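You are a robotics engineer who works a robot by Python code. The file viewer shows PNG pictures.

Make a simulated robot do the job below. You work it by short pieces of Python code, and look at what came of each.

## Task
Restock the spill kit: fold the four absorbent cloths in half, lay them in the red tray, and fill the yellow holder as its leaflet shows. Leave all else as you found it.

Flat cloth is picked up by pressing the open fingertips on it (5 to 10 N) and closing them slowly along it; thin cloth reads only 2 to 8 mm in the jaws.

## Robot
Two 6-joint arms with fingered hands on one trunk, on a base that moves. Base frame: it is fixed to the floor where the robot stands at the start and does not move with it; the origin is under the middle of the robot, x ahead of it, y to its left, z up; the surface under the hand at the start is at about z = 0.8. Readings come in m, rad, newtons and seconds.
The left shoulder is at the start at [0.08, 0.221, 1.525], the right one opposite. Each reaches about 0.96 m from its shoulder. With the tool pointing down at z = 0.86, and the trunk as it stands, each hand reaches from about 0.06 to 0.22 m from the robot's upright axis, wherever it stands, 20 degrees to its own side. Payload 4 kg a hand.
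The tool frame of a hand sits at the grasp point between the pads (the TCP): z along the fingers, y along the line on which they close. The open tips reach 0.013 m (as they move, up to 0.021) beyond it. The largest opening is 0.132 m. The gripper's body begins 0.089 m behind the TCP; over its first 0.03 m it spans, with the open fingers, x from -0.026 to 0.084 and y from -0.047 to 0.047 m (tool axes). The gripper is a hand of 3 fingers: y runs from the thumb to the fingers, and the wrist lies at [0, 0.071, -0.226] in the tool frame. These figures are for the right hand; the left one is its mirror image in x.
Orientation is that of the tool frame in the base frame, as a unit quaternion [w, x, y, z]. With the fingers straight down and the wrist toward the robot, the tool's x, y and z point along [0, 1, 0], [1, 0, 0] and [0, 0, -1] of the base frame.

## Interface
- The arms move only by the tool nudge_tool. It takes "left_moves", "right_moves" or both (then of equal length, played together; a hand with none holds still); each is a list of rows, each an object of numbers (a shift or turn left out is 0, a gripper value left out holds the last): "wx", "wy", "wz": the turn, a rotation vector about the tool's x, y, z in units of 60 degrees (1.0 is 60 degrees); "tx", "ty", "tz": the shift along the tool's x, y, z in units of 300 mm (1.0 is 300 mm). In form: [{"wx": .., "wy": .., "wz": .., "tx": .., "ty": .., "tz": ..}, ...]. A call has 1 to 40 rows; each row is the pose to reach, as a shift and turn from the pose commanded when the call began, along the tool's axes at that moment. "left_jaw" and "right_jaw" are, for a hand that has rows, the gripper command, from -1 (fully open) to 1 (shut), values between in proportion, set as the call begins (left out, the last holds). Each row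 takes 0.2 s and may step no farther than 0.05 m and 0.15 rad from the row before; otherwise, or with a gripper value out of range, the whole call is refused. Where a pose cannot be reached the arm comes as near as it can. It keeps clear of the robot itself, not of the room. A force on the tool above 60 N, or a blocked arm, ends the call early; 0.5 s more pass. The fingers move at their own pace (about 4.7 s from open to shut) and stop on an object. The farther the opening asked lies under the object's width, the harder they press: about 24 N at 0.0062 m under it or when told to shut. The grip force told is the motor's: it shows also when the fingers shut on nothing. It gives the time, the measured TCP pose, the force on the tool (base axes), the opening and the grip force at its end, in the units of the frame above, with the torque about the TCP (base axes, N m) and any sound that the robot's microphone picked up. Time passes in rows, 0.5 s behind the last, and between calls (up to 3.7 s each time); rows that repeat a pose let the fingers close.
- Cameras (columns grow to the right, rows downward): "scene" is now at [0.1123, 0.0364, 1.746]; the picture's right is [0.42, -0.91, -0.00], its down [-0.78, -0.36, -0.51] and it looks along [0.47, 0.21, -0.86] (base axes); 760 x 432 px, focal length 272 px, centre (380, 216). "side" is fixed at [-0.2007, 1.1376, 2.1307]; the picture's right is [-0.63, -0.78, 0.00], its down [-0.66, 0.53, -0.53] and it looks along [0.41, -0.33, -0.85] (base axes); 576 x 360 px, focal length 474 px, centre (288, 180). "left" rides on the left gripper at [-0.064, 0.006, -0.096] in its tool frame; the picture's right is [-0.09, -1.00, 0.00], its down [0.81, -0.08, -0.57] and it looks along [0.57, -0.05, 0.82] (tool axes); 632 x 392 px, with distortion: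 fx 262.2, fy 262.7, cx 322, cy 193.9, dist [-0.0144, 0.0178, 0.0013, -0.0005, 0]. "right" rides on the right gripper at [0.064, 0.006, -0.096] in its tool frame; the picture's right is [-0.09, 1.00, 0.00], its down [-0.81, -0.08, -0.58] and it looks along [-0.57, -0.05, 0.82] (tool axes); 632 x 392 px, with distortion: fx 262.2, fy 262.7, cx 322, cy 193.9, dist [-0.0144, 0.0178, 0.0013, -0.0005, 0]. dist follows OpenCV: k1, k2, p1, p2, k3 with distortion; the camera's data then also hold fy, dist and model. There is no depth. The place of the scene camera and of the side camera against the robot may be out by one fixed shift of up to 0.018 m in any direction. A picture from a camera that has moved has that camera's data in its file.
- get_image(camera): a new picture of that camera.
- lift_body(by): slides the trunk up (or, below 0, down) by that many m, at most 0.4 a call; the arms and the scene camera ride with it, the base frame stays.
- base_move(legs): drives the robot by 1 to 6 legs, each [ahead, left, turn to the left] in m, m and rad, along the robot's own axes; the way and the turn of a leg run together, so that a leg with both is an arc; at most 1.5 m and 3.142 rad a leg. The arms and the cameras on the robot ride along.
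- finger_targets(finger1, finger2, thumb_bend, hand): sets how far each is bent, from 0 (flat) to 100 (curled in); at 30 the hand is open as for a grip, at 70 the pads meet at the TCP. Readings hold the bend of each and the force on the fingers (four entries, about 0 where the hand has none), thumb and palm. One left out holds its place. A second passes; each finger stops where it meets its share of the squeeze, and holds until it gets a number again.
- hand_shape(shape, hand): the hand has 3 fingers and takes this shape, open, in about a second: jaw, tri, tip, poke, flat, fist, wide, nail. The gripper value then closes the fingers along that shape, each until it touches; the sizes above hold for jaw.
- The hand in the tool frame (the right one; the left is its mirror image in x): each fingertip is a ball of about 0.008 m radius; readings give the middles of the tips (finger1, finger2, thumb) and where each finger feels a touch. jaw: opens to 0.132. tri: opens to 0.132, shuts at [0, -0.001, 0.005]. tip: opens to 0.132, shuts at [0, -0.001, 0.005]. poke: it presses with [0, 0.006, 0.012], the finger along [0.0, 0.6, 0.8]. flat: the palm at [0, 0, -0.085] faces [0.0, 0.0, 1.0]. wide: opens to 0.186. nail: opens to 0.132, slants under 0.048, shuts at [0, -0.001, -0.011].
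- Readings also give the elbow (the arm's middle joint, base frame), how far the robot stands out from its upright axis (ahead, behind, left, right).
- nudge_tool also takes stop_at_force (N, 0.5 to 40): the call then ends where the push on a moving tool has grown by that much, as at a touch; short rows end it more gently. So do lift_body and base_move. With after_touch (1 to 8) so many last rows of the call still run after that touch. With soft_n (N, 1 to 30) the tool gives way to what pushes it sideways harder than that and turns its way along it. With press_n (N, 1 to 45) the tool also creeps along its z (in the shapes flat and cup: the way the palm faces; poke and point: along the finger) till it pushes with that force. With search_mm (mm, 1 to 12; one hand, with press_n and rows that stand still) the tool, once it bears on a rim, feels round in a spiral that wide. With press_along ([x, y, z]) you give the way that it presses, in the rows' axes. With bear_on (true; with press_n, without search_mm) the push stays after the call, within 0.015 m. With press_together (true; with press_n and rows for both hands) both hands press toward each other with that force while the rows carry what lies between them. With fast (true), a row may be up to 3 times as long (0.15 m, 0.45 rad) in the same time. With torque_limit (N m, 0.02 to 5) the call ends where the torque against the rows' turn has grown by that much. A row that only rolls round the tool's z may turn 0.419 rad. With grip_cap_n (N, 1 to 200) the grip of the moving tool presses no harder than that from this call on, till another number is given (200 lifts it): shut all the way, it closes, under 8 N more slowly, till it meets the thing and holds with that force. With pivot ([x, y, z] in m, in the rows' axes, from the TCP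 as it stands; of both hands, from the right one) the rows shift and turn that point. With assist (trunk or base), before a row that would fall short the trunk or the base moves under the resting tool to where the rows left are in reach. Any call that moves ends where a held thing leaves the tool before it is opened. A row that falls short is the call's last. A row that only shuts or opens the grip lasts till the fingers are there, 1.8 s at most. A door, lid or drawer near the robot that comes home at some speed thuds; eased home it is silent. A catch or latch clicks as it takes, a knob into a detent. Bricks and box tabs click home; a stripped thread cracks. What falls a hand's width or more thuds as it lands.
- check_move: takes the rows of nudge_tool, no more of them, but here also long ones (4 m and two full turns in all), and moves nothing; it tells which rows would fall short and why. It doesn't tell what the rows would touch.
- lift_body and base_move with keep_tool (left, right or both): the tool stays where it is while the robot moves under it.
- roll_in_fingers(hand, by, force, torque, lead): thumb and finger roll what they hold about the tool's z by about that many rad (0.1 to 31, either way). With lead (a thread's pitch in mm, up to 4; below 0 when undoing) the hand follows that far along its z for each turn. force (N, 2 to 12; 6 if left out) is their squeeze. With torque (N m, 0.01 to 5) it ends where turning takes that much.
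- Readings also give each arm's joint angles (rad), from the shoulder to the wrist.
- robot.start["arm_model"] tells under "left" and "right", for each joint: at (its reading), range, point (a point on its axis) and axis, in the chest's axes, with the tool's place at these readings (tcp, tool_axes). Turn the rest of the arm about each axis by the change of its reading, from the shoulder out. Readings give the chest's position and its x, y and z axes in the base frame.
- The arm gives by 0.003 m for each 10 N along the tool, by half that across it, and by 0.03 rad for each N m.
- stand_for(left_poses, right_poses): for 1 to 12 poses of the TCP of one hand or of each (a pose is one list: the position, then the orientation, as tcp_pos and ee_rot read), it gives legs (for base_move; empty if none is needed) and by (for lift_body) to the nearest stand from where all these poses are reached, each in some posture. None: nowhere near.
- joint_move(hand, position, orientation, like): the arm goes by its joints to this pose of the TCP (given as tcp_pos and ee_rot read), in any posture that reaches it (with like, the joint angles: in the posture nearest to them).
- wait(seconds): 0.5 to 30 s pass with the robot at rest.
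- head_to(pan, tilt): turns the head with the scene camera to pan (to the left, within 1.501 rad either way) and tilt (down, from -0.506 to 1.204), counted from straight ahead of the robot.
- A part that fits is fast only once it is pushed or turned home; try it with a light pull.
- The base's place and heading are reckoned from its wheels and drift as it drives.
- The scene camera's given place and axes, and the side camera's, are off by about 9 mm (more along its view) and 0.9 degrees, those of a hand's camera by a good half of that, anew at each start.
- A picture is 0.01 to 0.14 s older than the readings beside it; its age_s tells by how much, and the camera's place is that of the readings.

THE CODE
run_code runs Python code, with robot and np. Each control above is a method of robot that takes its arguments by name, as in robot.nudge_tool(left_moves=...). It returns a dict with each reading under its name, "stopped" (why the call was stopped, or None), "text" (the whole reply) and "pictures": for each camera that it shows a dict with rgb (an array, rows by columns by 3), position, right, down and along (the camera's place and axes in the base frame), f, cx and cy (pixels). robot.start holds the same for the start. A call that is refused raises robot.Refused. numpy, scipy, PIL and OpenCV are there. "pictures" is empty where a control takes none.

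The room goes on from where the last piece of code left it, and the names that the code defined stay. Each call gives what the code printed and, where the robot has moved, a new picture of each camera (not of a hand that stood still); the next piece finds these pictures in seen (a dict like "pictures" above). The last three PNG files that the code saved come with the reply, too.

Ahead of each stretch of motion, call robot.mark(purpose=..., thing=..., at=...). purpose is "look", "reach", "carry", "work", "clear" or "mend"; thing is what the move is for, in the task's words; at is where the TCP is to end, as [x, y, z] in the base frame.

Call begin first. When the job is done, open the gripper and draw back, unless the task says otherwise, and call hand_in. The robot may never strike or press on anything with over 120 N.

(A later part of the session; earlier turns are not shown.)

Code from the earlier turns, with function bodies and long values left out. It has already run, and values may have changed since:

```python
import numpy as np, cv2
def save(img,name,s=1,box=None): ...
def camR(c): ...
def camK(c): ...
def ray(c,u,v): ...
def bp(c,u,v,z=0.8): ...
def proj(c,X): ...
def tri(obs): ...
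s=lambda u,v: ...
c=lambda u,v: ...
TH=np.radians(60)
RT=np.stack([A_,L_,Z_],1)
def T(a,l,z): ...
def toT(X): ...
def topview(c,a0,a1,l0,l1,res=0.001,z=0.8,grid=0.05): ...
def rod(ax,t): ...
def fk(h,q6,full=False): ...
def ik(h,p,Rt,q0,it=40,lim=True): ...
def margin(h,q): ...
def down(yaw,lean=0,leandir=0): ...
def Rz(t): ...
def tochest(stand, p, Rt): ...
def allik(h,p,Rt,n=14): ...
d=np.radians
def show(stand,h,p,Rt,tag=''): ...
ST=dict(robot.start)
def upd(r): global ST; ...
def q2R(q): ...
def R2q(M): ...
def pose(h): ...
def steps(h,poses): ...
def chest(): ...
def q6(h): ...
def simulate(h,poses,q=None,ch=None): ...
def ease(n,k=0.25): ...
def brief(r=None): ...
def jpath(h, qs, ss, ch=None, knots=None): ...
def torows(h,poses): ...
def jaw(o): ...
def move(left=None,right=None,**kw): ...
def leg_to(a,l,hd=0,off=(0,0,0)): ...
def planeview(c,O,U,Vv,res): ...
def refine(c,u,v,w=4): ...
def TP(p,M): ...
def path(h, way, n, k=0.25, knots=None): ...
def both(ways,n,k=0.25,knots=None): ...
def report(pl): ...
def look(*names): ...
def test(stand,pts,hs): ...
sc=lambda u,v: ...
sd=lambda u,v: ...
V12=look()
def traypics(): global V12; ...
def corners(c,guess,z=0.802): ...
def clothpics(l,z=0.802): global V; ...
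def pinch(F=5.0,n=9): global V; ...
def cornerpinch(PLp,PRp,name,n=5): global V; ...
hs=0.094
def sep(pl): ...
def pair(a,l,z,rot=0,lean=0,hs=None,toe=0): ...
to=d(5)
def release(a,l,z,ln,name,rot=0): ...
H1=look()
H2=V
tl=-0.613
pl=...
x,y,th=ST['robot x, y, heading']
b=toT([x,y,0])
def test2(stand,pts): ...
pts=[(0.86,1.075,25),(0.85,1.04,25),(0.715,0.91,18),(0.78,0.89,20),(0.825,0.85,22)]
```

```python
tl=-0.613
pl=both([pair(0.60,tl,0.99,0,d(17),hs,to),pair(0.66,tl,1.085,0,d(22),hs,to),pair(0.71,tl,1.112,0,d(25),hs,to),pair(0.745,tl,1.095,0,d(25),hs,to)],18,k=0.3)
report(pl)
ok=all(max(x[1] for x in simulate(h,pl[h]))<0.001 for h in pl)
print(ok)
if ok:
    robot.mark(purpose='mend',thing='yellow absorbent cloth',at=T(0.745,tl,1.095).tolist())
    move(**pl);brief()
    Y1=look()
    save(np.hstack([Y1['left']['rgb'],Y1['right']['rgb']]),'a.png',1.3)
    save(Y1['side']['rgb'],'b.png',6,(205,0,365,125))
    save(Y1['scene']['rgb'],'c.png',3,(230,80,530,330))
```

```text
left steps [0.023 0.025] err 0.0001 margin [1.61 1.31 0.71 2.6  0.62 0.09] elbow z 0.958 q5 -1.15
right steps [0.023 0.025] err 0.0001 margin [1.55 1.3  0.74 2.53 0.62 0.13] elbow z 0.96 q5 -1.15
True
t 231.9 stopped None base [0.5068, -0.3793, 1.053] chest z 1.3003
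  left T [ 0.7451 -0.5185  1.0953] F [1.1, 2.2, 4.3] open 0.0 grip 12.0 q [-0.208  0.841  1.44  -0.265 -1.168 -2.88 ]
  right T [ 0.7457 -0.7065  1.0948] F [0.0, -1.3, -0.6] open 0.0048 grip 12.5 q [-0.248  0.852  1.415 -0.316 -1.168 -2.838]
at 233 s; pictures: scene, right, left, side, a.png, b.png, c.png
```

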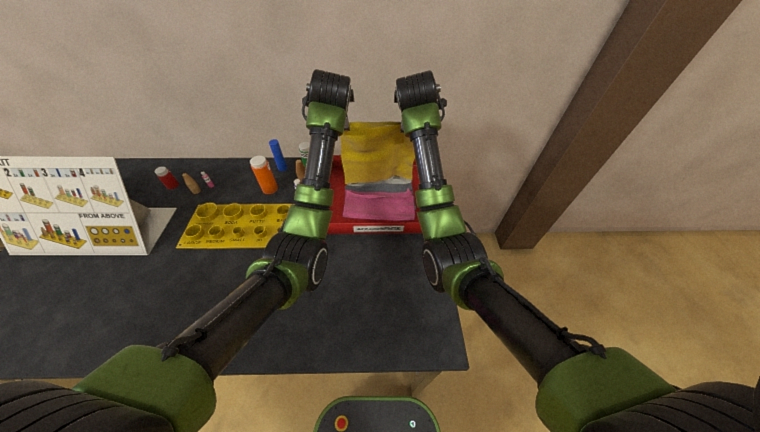

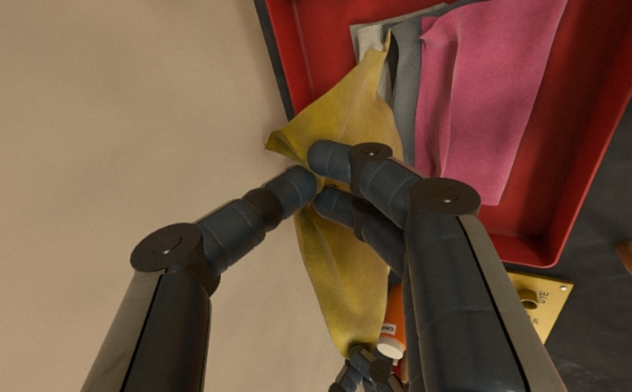

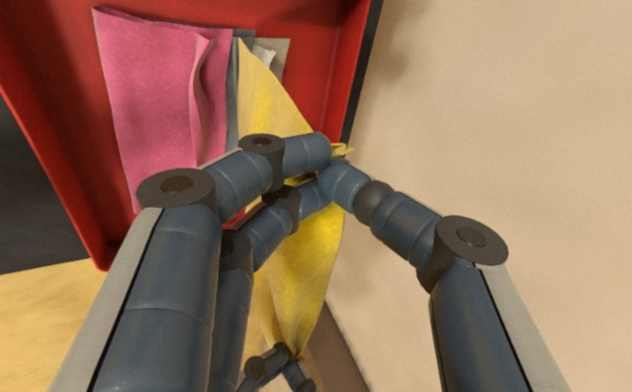

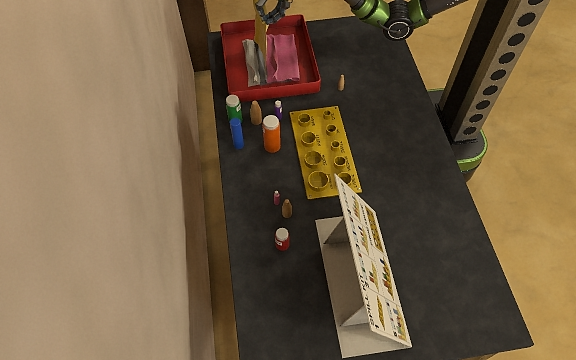

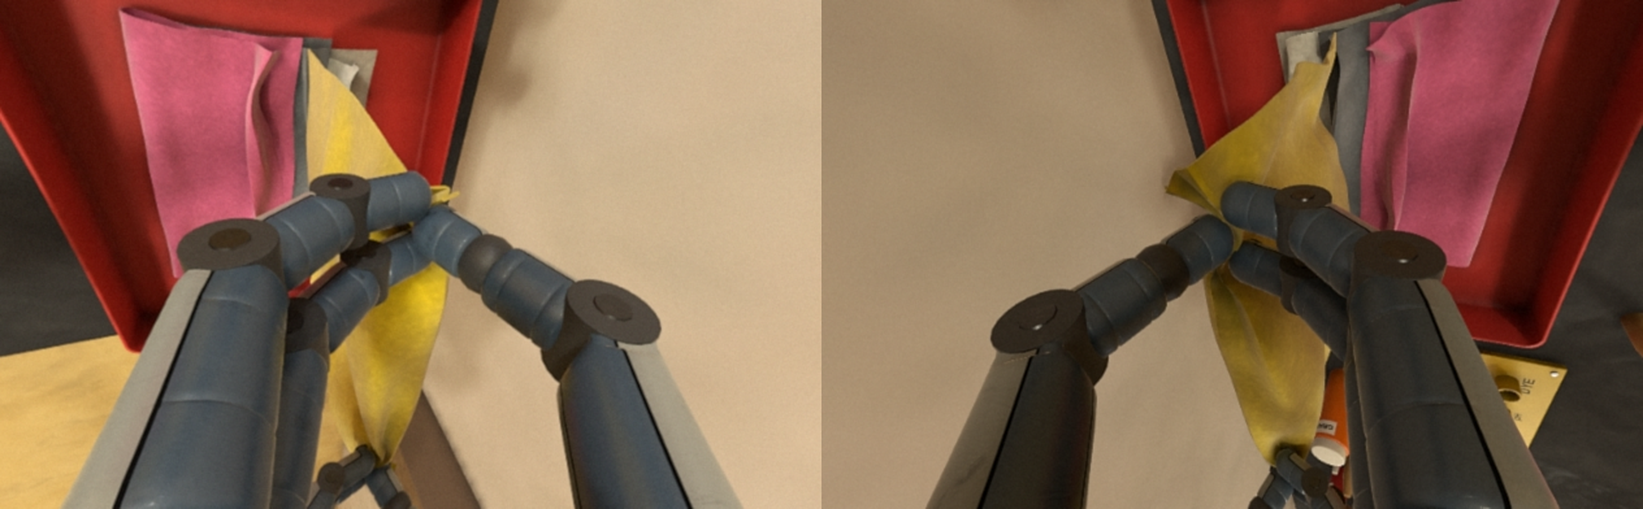

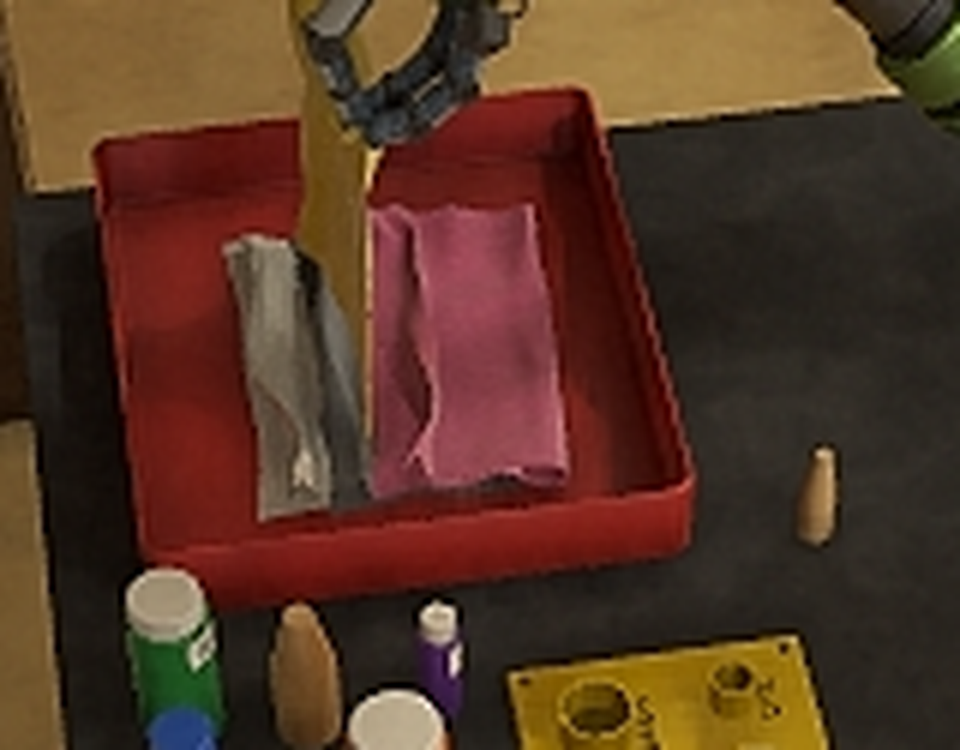

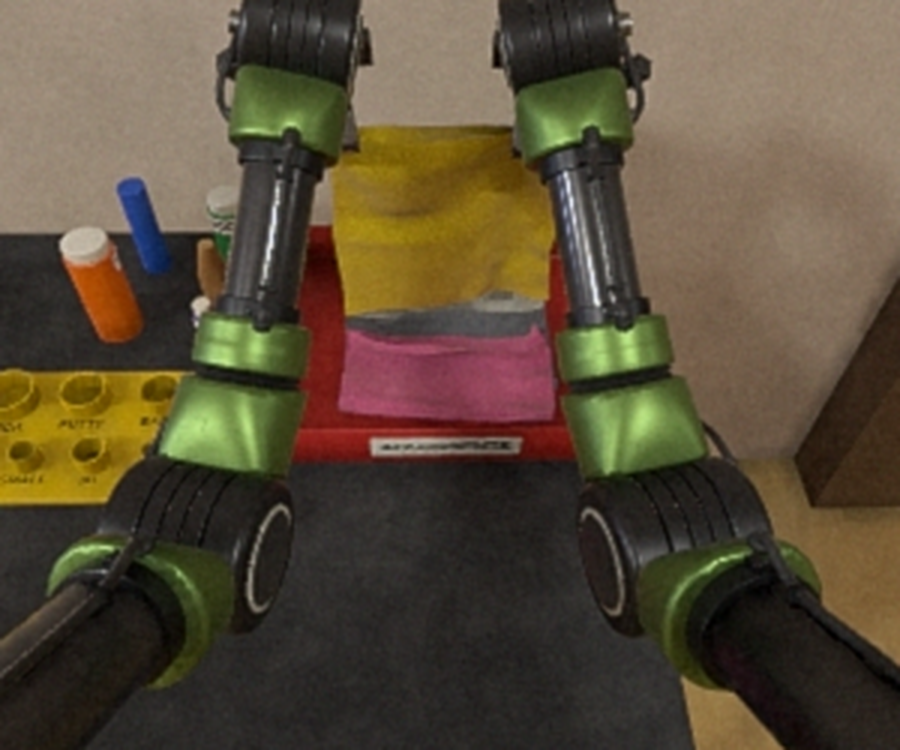

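```python
print('L',tri([(Y1['left'],239,38),(Y1['scene'],345.3,185)]))
print('L',tri([(Y1['left'],239,38),(Y1['side'],266.3,78)]))
print('R',tri([(Y1['right'],390,28),(Y1['scene'],411.7,180)]))
for z in (0.85,0.86,0.87,0.88,0.89):
    print(z,toT(bp(Y1['left'],239,38,z)),toT(bp(Y1['right'],390,28,z)))
save(np.hstack([Y1['left']['rgb'][0:200,150:350],Y1['right']['rgb'][0:200,280:480]]),'a.png',4)
```

```text
L (array([0.8108, 0.4109, 0.8182]), [array([-0.6, -1.7]), array([ 0.5, -0.2])])
L (array([0.8163, 0.4149, 0.8343]), [array([7.8, 4.2]), array([2.3, 0.6])])
R (array([1.0285, 0.3033, 0.8295]), [array([-0.1,  0.4]), array([0.1, 0. ])])
0.85 [ 0.7559 -0.4947  0.85  ] [ 0.7719 -0.7411  0.85  ]
0.86 [ 0.7539 -0.4935  0.86  ] [ 0.7695 -0.742   0.86  ]
0.87 [ 0.752  -0.4923  0.87  ] [ 0.7672 -0.7428  0.87  ]
0.88 [ 0.7501 -0.4911  0.88  ] [ 0.7648 -0.7437  0.88  ]
0.89 [ 0.7482 -0.4899  0.89  ] [ 0.7624 -0.7445  0.89  ]
at 233 s; pictures: a.png
```

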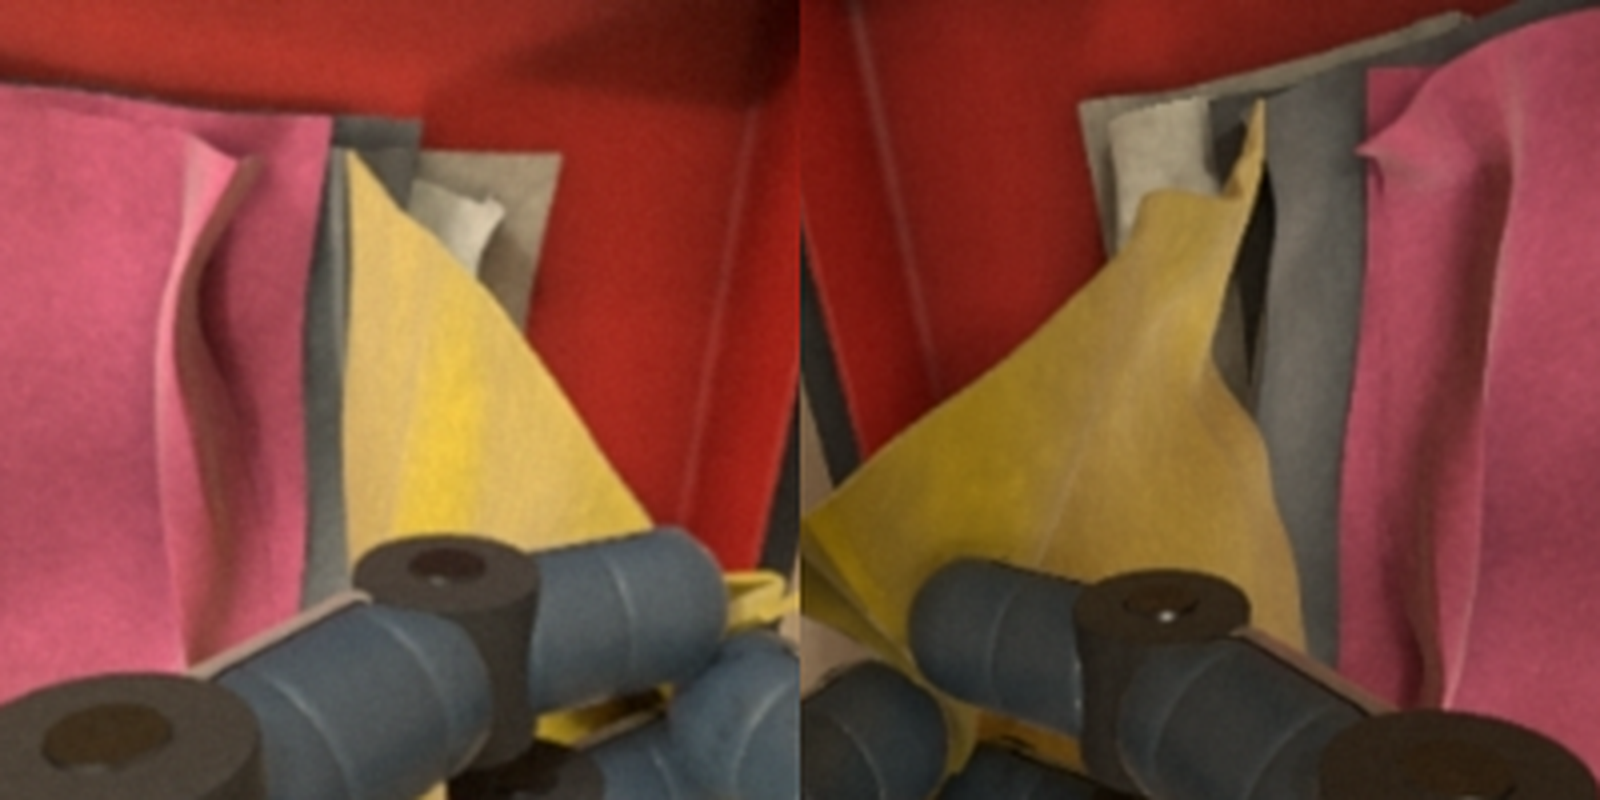

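```python
pl=both([pair(0.740,tl,1.062,0,d(25),hs,to),pair(0.718,tl,1.030,0,d(24),hs,to),pair(0.668,tl,0.975,0,d(20),hs,to),pair(0.620,tl,0.925,0,d(16),hs,to)],16,k=0.3)
report(pl)
robot.mark(purpose='work',thing='yellow absorbent cloth',at=T(0.62,tl,0.925).tolist())
move(**pl);brief();traypics()
save(np.hstack([V12['left']['rgb'],V12['right']['rgb']]),'c.png',1.3)
```

```text
left steps [0.018 0.018] err 0.0001 margin [1.63 1.32 0.87 2.59 0.82 0.12] elbow z 0.975 q5 -1.1
right steps [0.018 0.018] err 0.0001 margin [1.57 1.31 0.89 2.53 0.82 0.17] elbow z 0.977 q5 -1.11
t 236.4 stopped None base [0.5068, -0.3793, 1.053] chest z 1.3003
  left T [ 0.6196 -0.5186  0.9253] F [1.4, 2.4, 3.6] open 0.0 grip 12.1 q [-0.241  0.421  1.716 -0.265 -1.19  -2.838]
  right T [ 0.6194 -0.7068  0.9258] F [0.7, -0.8, 0.2] open 0.0048 grip 12.0 q [-0.295  0.436  1.693 -0.326 -1.204 -2.78 ]
at 237 s; pictures: scene, right, left, side, a.png, b.png, c.png
```

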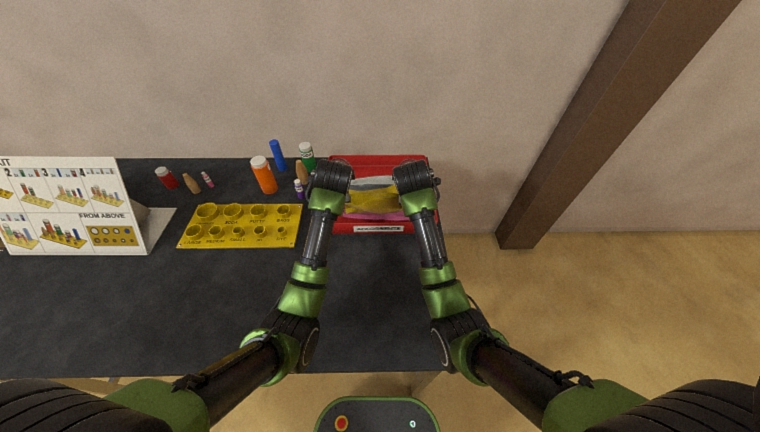

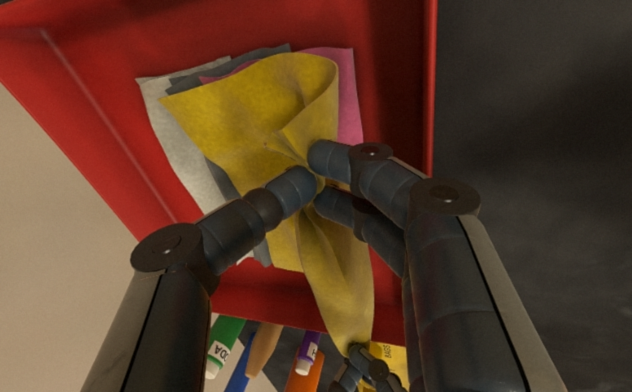

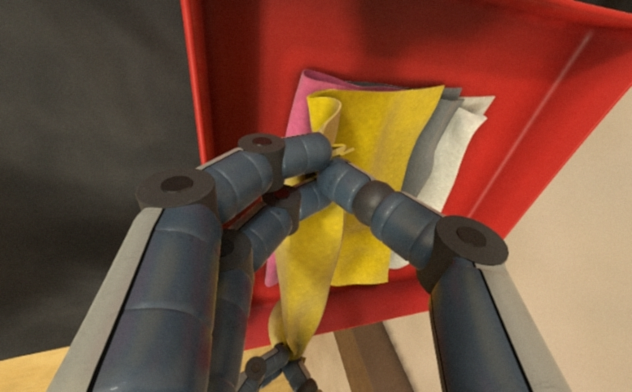

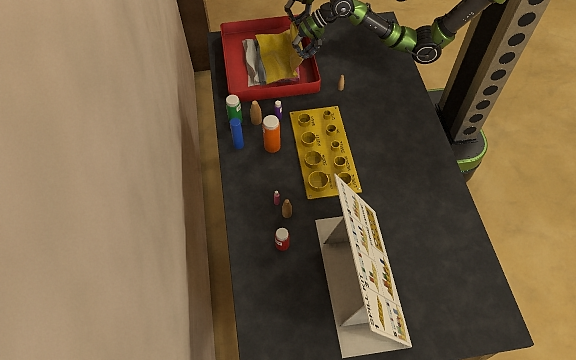

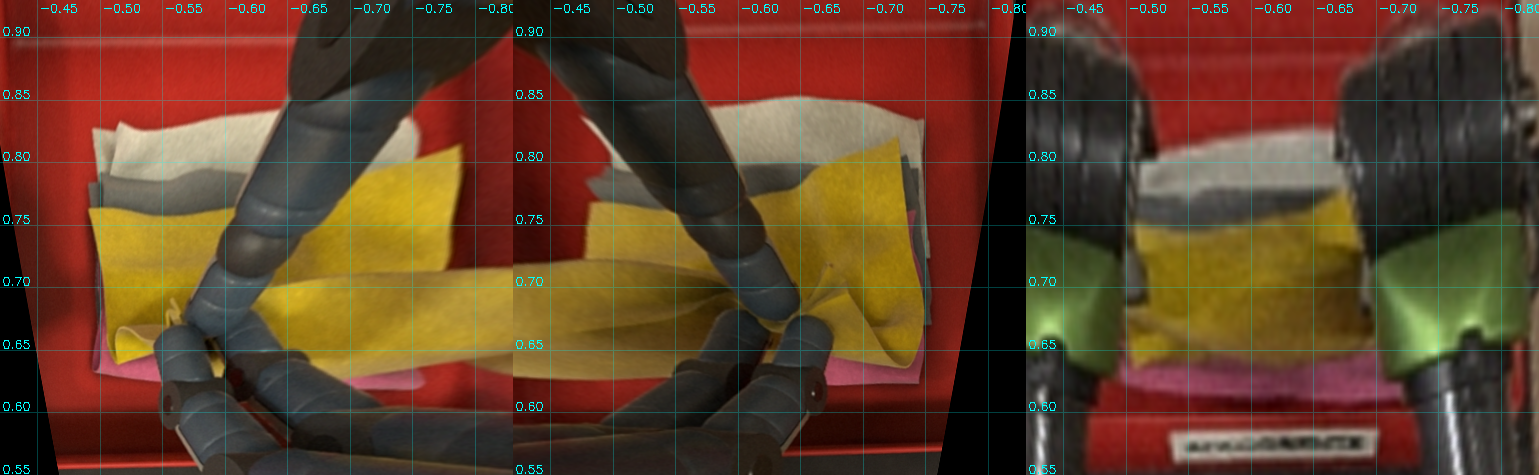

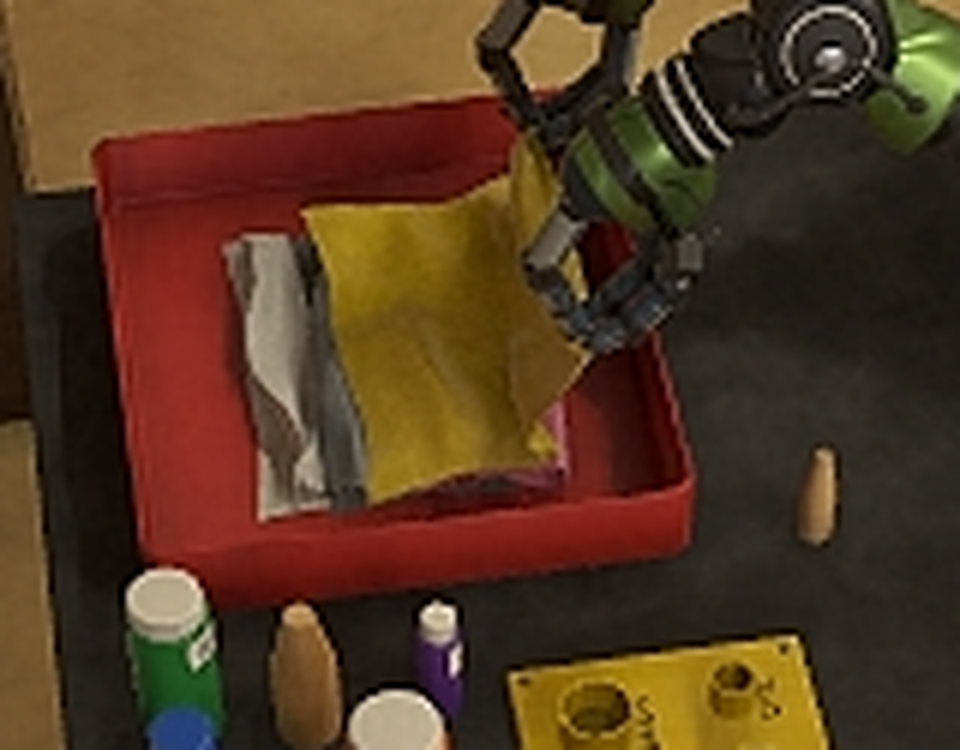

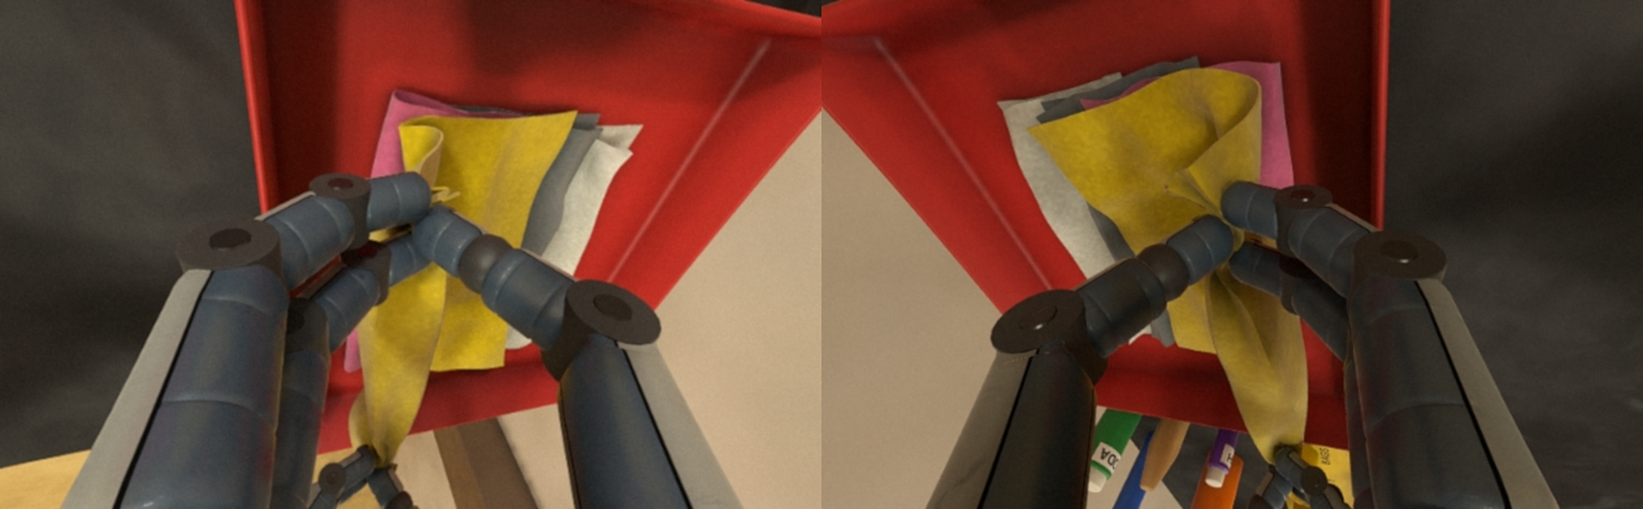

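```python
X,e=tri([(V12['left'],444,85),(V12['right'],274,267)]);print(toT(X),e)
X,e=tri([(V12['left'],388,283),(V12['right'],161,98)]);print(toT(X),e)
save(np.hstack([V12['left']['rgb'][40:300,250:510],V12['right']['rgb'][30:290,120:380]]),'a.png',3)
```

```text
[ 0.7614 -0.4898  0.8123] [array([2.2, 0.6]), array([ 1.3, -0.6])]
[ 0.7772 -0.7349  0.8419] [array([-0.3, -0.2]), array([-0.6,  0.2])]
at 237 s; pictures: a.png
```

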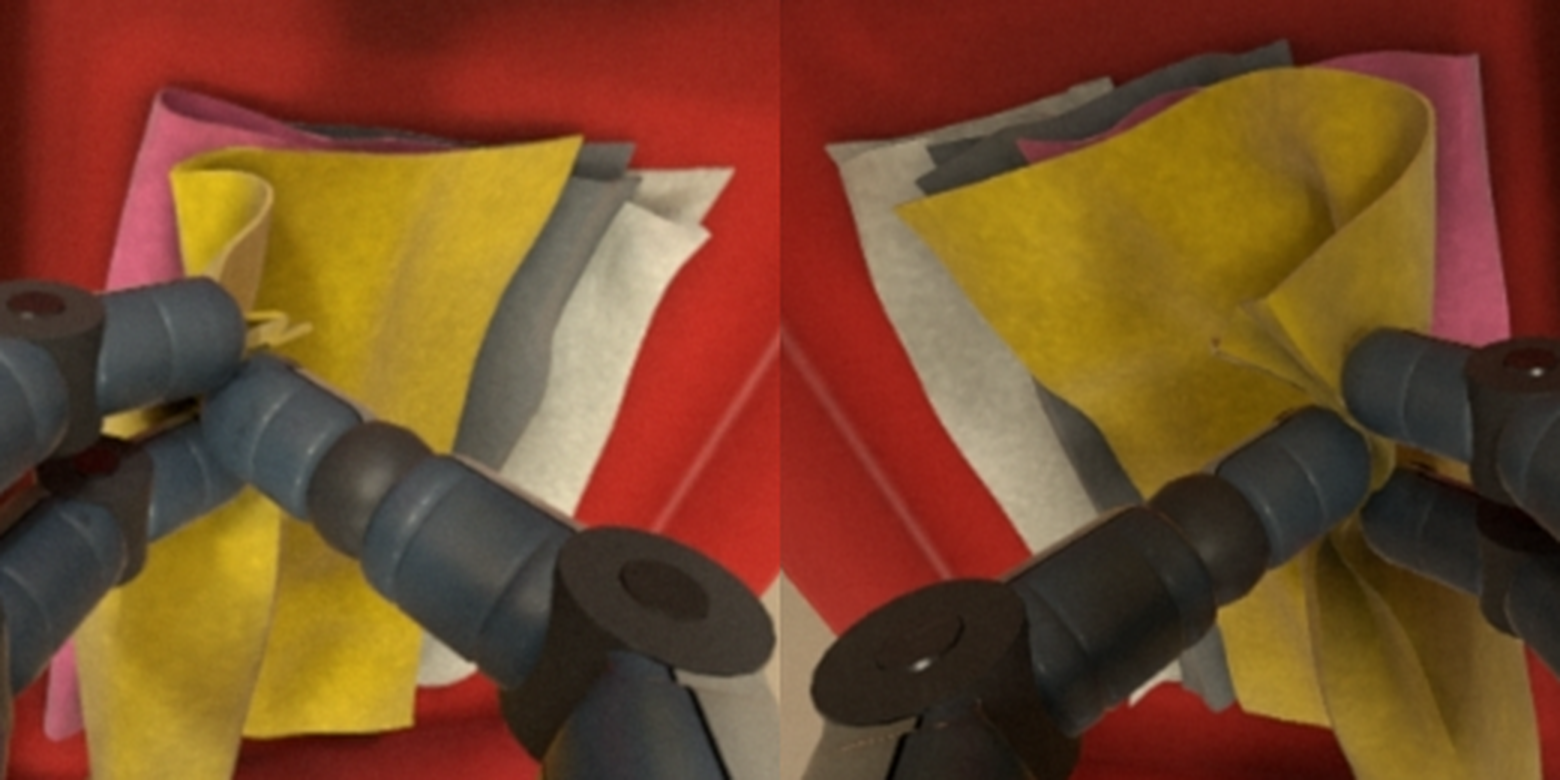

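```python
pl=both([pair(0.658,tl+0.001,0.924,0,d(16),hs,to),pair(0.705,tl+0.002,0.900,0,d(17),hs,to),pair(0.744,tl+0.002,0.858,0,d(18),hs+0.001,to)],13,k=0.3)
report(pl)
robot.mark(purpose='work',thing='yellow absorbent cloth',at=T(0.744,tl,0.858).tolist())
move(**pl);brief();traypics()
save(np.hstack([V12['left']['rgb'],V12['right']['rgb']]),'c.png',1.3)
```

```text
left steps [0.016 0.006] err 0.0001 margin [1.63 1.46 0.88 2.55 0.83 0.16] elbow z 0.977 q5 -0.74
right steps [0.016 0.006] err 0.0001 margin [1.58 1.44 0.91 2.47 0.82 0.22] elbow z 0.98 q5 -0.75
t 239.6 stopped None base [0.5068, -0.3793, 1.053] chest z 1.3003
  left T [ 0.7441 -0.5156  0.8574] F [1.3, 1.6, 4.5] open 0.0 grip 11.8 q [-0.194  0.688  1.047 -0.309 -0.763 -2.747]
  right T [ 0.744  -0.7063  0.857 ] F [0.1, -1.6, -0.4] open 0.0048 grip 11.9 q [-0.237  0.703  1.018 -0.38  -0.768 -2.658]
at 240 s; pictures: scene, right, left, side, a.png, b.png, c.png
```

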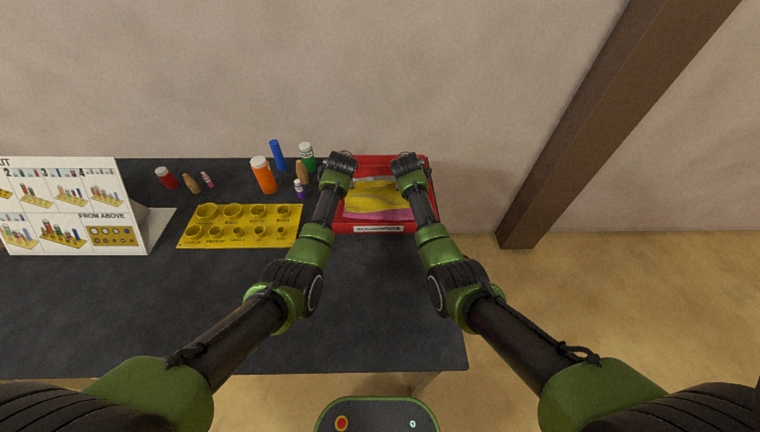

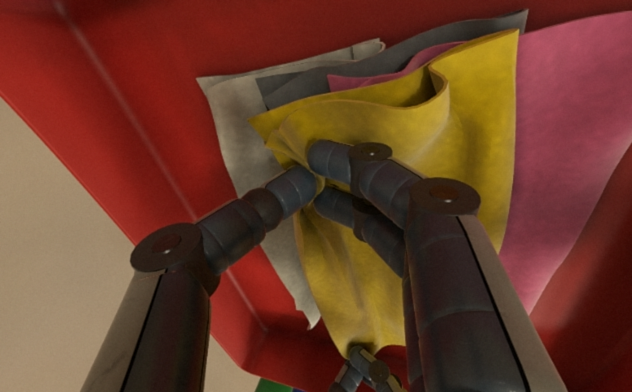

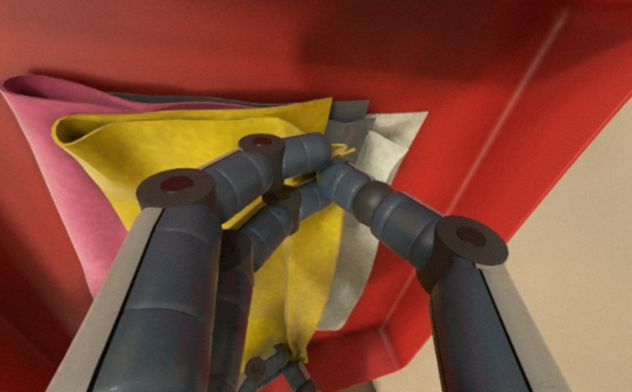

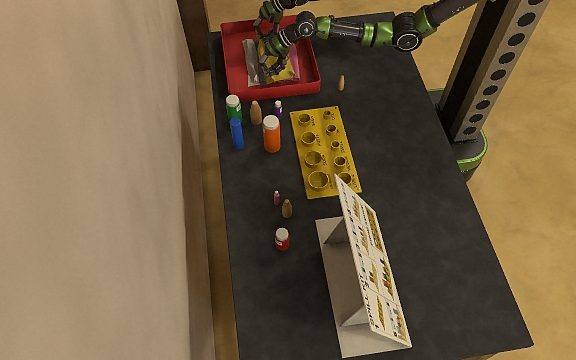

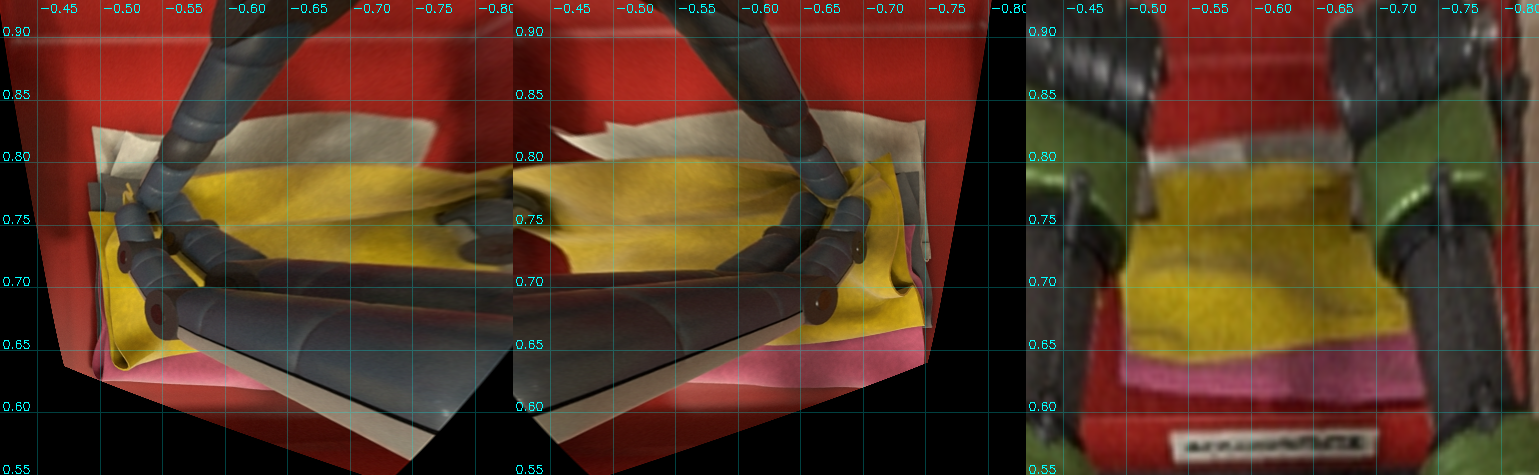

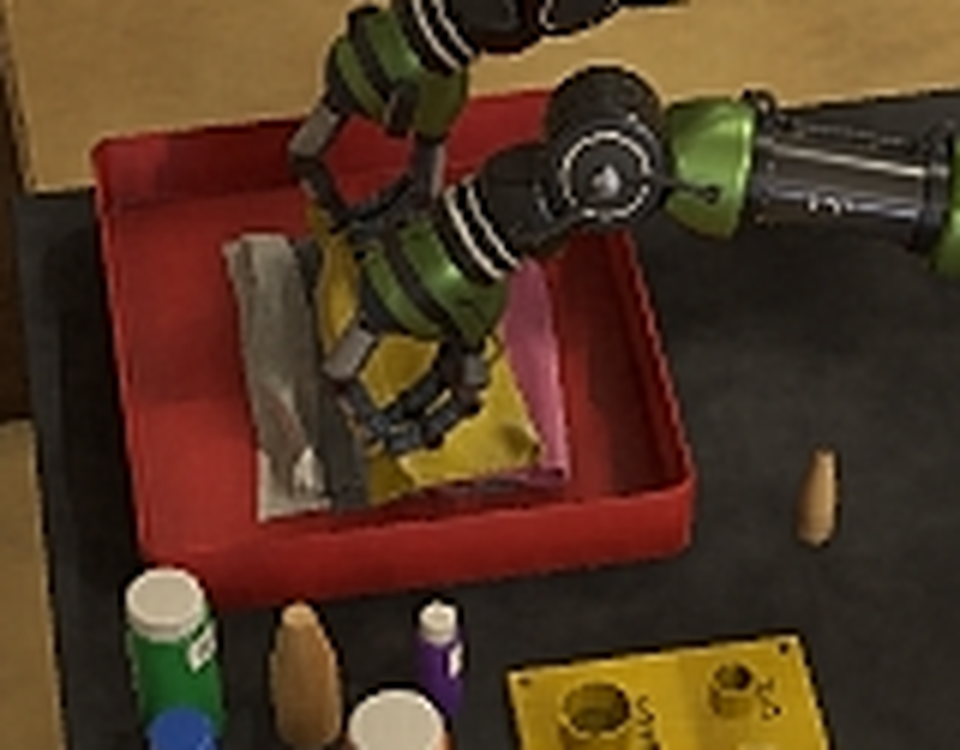

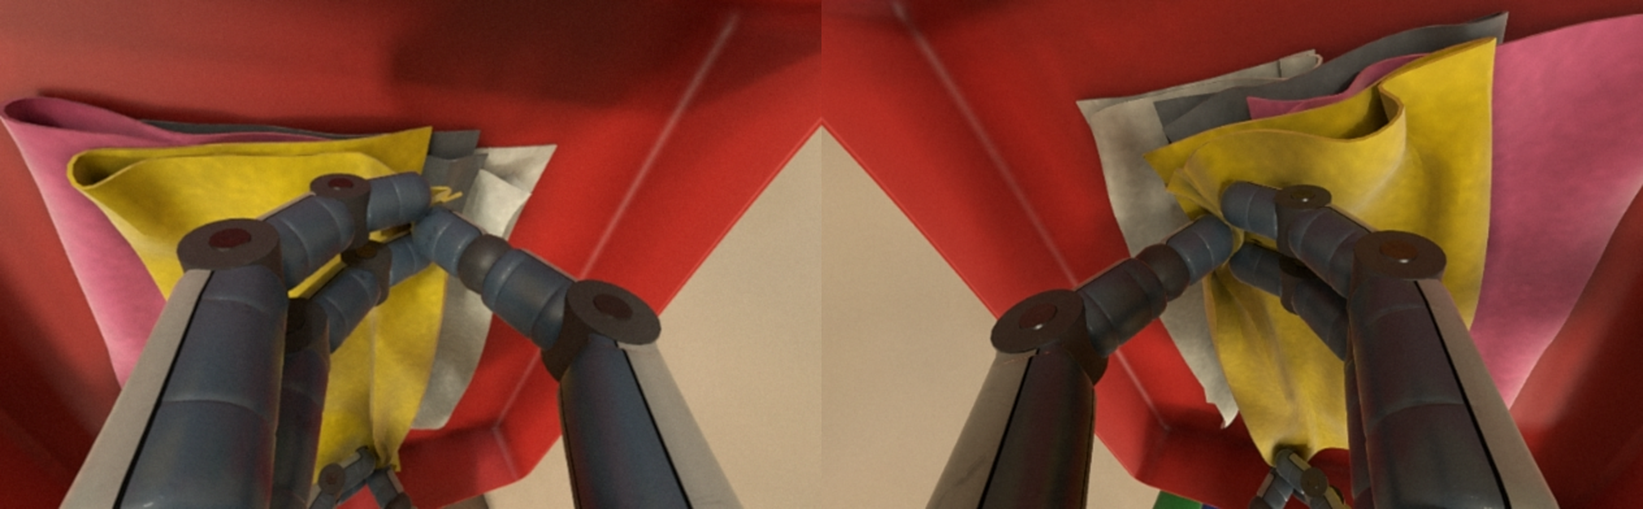

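```python
release(0.746,tl+0.002,0.850,18,'yellow absorbent cloth')
save(np.hstack([V12['left']['rgb'],V12['right']['rgb']]),'c.png',1.3)
```

```text
left steps [0.024 0.047] err 0.0001 margin [1.68 1.46 0.95 2.54 0.71 0.1 ] elbow z 1.02 q5 -0.72
right steps [0.024 0.047] err 0.0001 margin [1.6  1.44 0.91 2.46 0.71 0.19] elbow z 1.026 q5 -0.73
t 243.5 stopped None base [0.5069, -0.3793, 1.053] chest z 1.3003
  left T [ 0.6588 -0.5051  0.9495] F [0.7, 1.9, 2.5] open 0.0412 grip 0.0 q [-0.192  0.618  1.508 -0.199 -1.304 -2.899]
  right T [ 0.6602 -0.7002  0.9501] F [0.7, -0.9, -0.5] open 0.0412 grip 0.0 q [-0.269  0.646  1.461 -0.267 -1.304 -2.81 ]
at 244 s; pictures: scene, right, left, side, a.png, b.png, c.png
```

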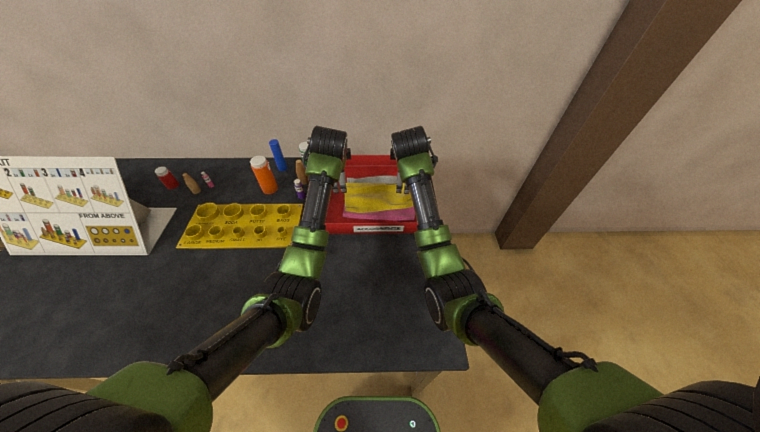

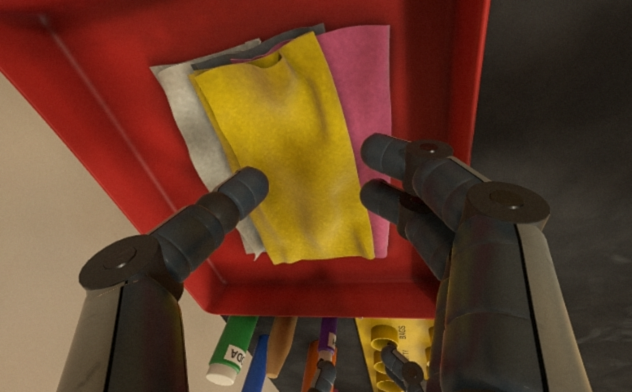

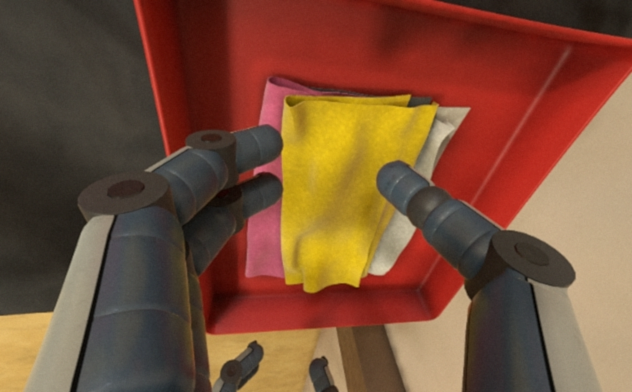

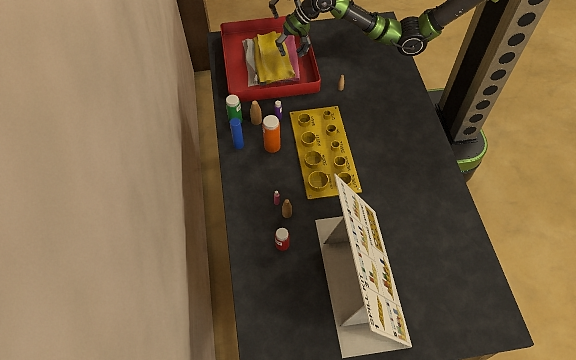

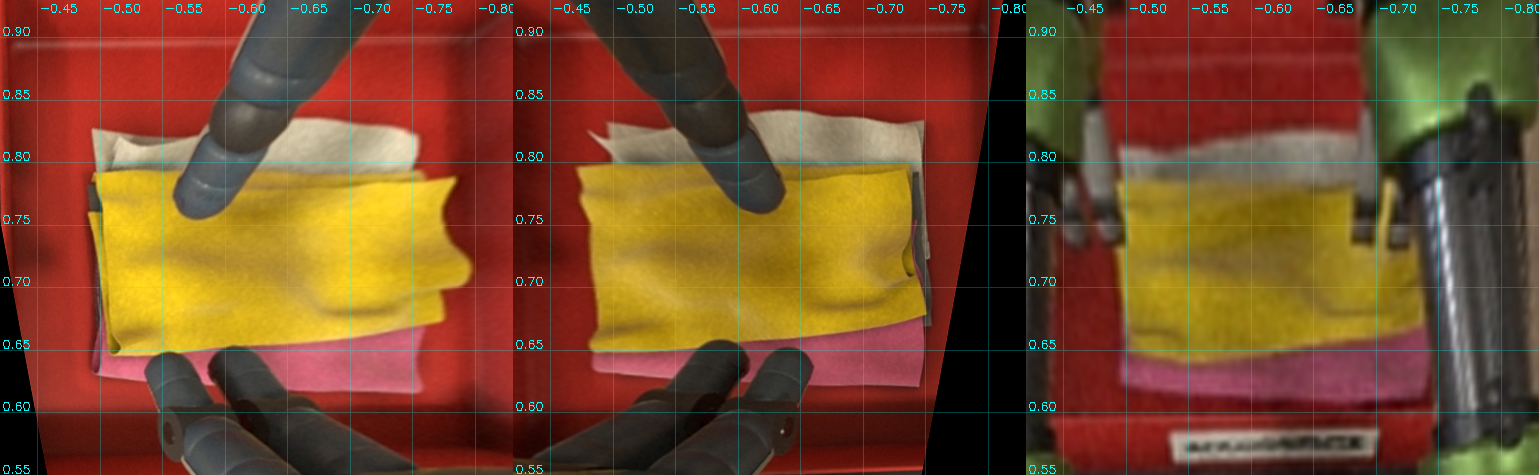

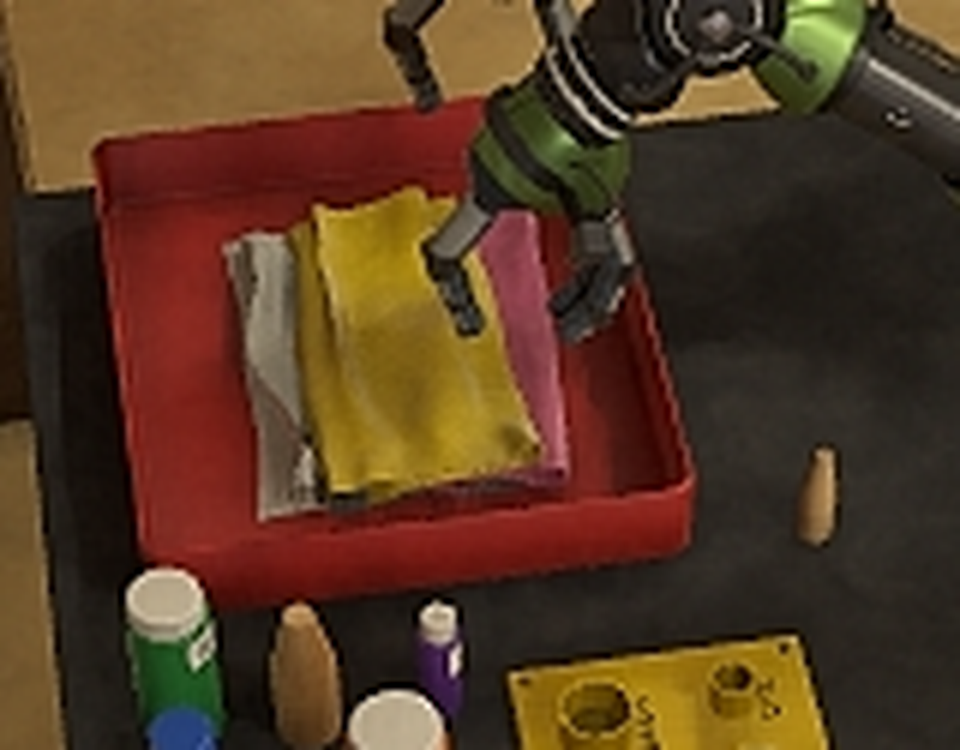

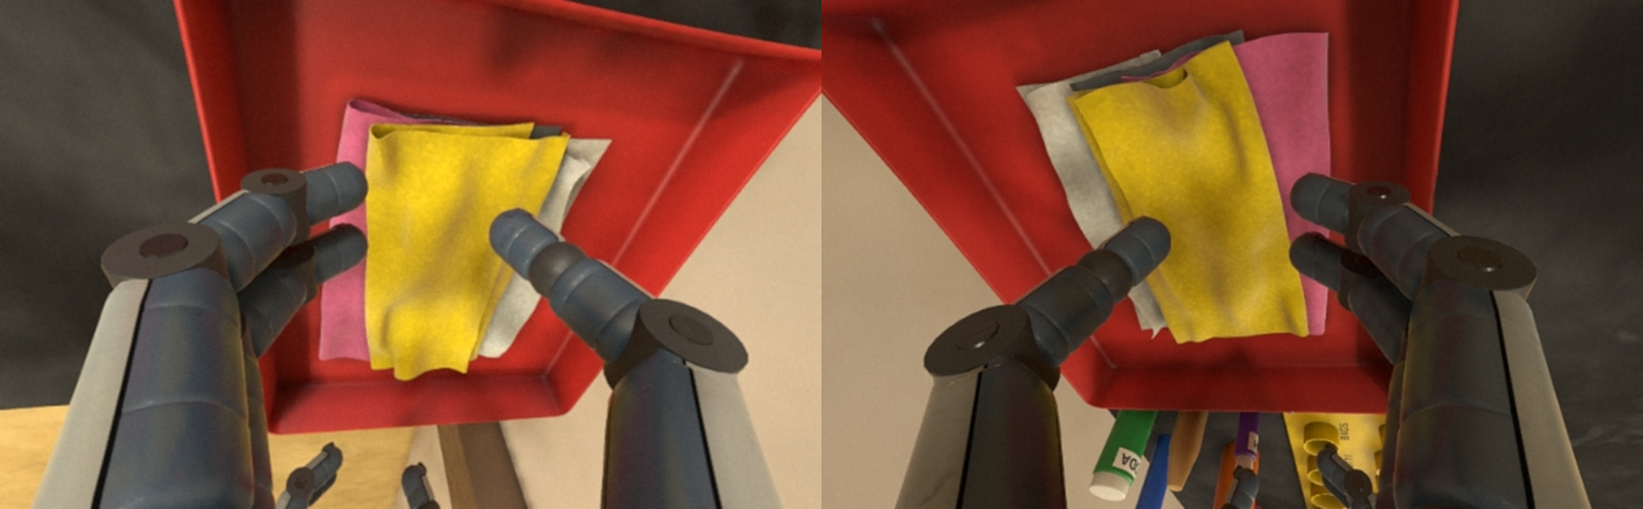

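```python
for nm in ['P','V11','H1','H2','H3','H4','H5']:
    S=globals()[nm]
    print(nm,{k:(toT(S[k]['position']).round(3).tolist(),(RT.T@np.array(S[k]['along'])).round(2).tolist()) for k in S})
save(np.vstack([np.hstack([H1['left']['rgb'],H1['right']['rgb']]),np.hstack([H2['left']['rgb'],H2['right']['rgb']])]),'a.png',1.3)
save(V12['scene']['rgb'],'b.png',5,(0,130,330,265))
```

```text
P {'scene': ([0.088, -0.079, 1.746], [0.42, -0.3, -0.86]), 'right': ([0.402, -0.425, 1.061], [-0.52, -0.24, -0.82]), 'left': ([0.481, -0.517, 1.08], [0.67, -0.01, -0.74]), 'side': ([0.885, 0.743, 2.131], [-0.08, -0.52, -0.85])}
V11 {'left': ([0.383, -0.446, 1.214], [0.39, -0.58, -0.72]), 'right': ([0.381, -0.763, 1.213], [0.4, 0.58, -0.71]), 'scene': ([0.053, -0.602, 1.628], [0.62, -0.0, -0.79]), 'side': ([0.885, 0.743, 2.131], [-0.08, -0.52, -0.85])}
H1 {'left': ([0.637, -0.153, 1.044], [0.22, -0.56, -0.8]), 'right': ([0.639, -0.475, 1.043], [0.21, 0.57, -0.8]), 'scene': ([0.058, -0.293, 1.533], [0.62, 0.0, -0.79]), 'side': ([0.885, 0.743, 2.131], [-0.08, -0.52, -0.85])}
H2 {'left': ([0.43, -0.13, 0.93], [0.07, -0.57, -0.82]), 'right': ([0.427, -0.453, 0.932], [0.08, 0.57, -0.82]), 'scene': ([0.056, -0.289, 1.533], [0.62, -0.0, -0.79]), 'side': ([0.885, 0.743, 2.131], [-0.08, -0.52, -0.85])}
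H3 {'left': ([0.436, -0.139, 1.229], [0.47, -0.57, -0.67]), 'right': ([0.433, -0.453, 1.23], [0.48, 0.56, -0.67]), 'scene': ([0.057, -0.289, 1.533], [0.62, -0.0, -0.79]), 'side': ([0.885, 0.743, 2.131], [-0.08, -0.52, -0.85])}
H4 {'left': ([0.424, 0.175, 0.997], [0.07, -0.57, -0.82]), 'right': ([0.425, -0.147, 0.997], [0.07, 0.58, -0.82]), 'scene': ([0.054, 0.015, 1.533], [0.62, 0.0, -0.79]), 'side': ([0.885, 0.743, 2.131], [-0.08, -0.52, -0.85])}
H5 {'scene': ([0.055, 0.016, 1.533], [0.62, 0.0, -0.79]), 'right': ([0.428, -0.144, 1.223], [0.5, 0.56, -0.66]), 'left': ([0.428, 0.168, 1.223], [0.49, -0.56, -0.67]), 'side': ([0.885, 0.743, 2.131], [-0.08, -0.52, -0.85])}
at 244 s; pictures: a.png, b.png
```

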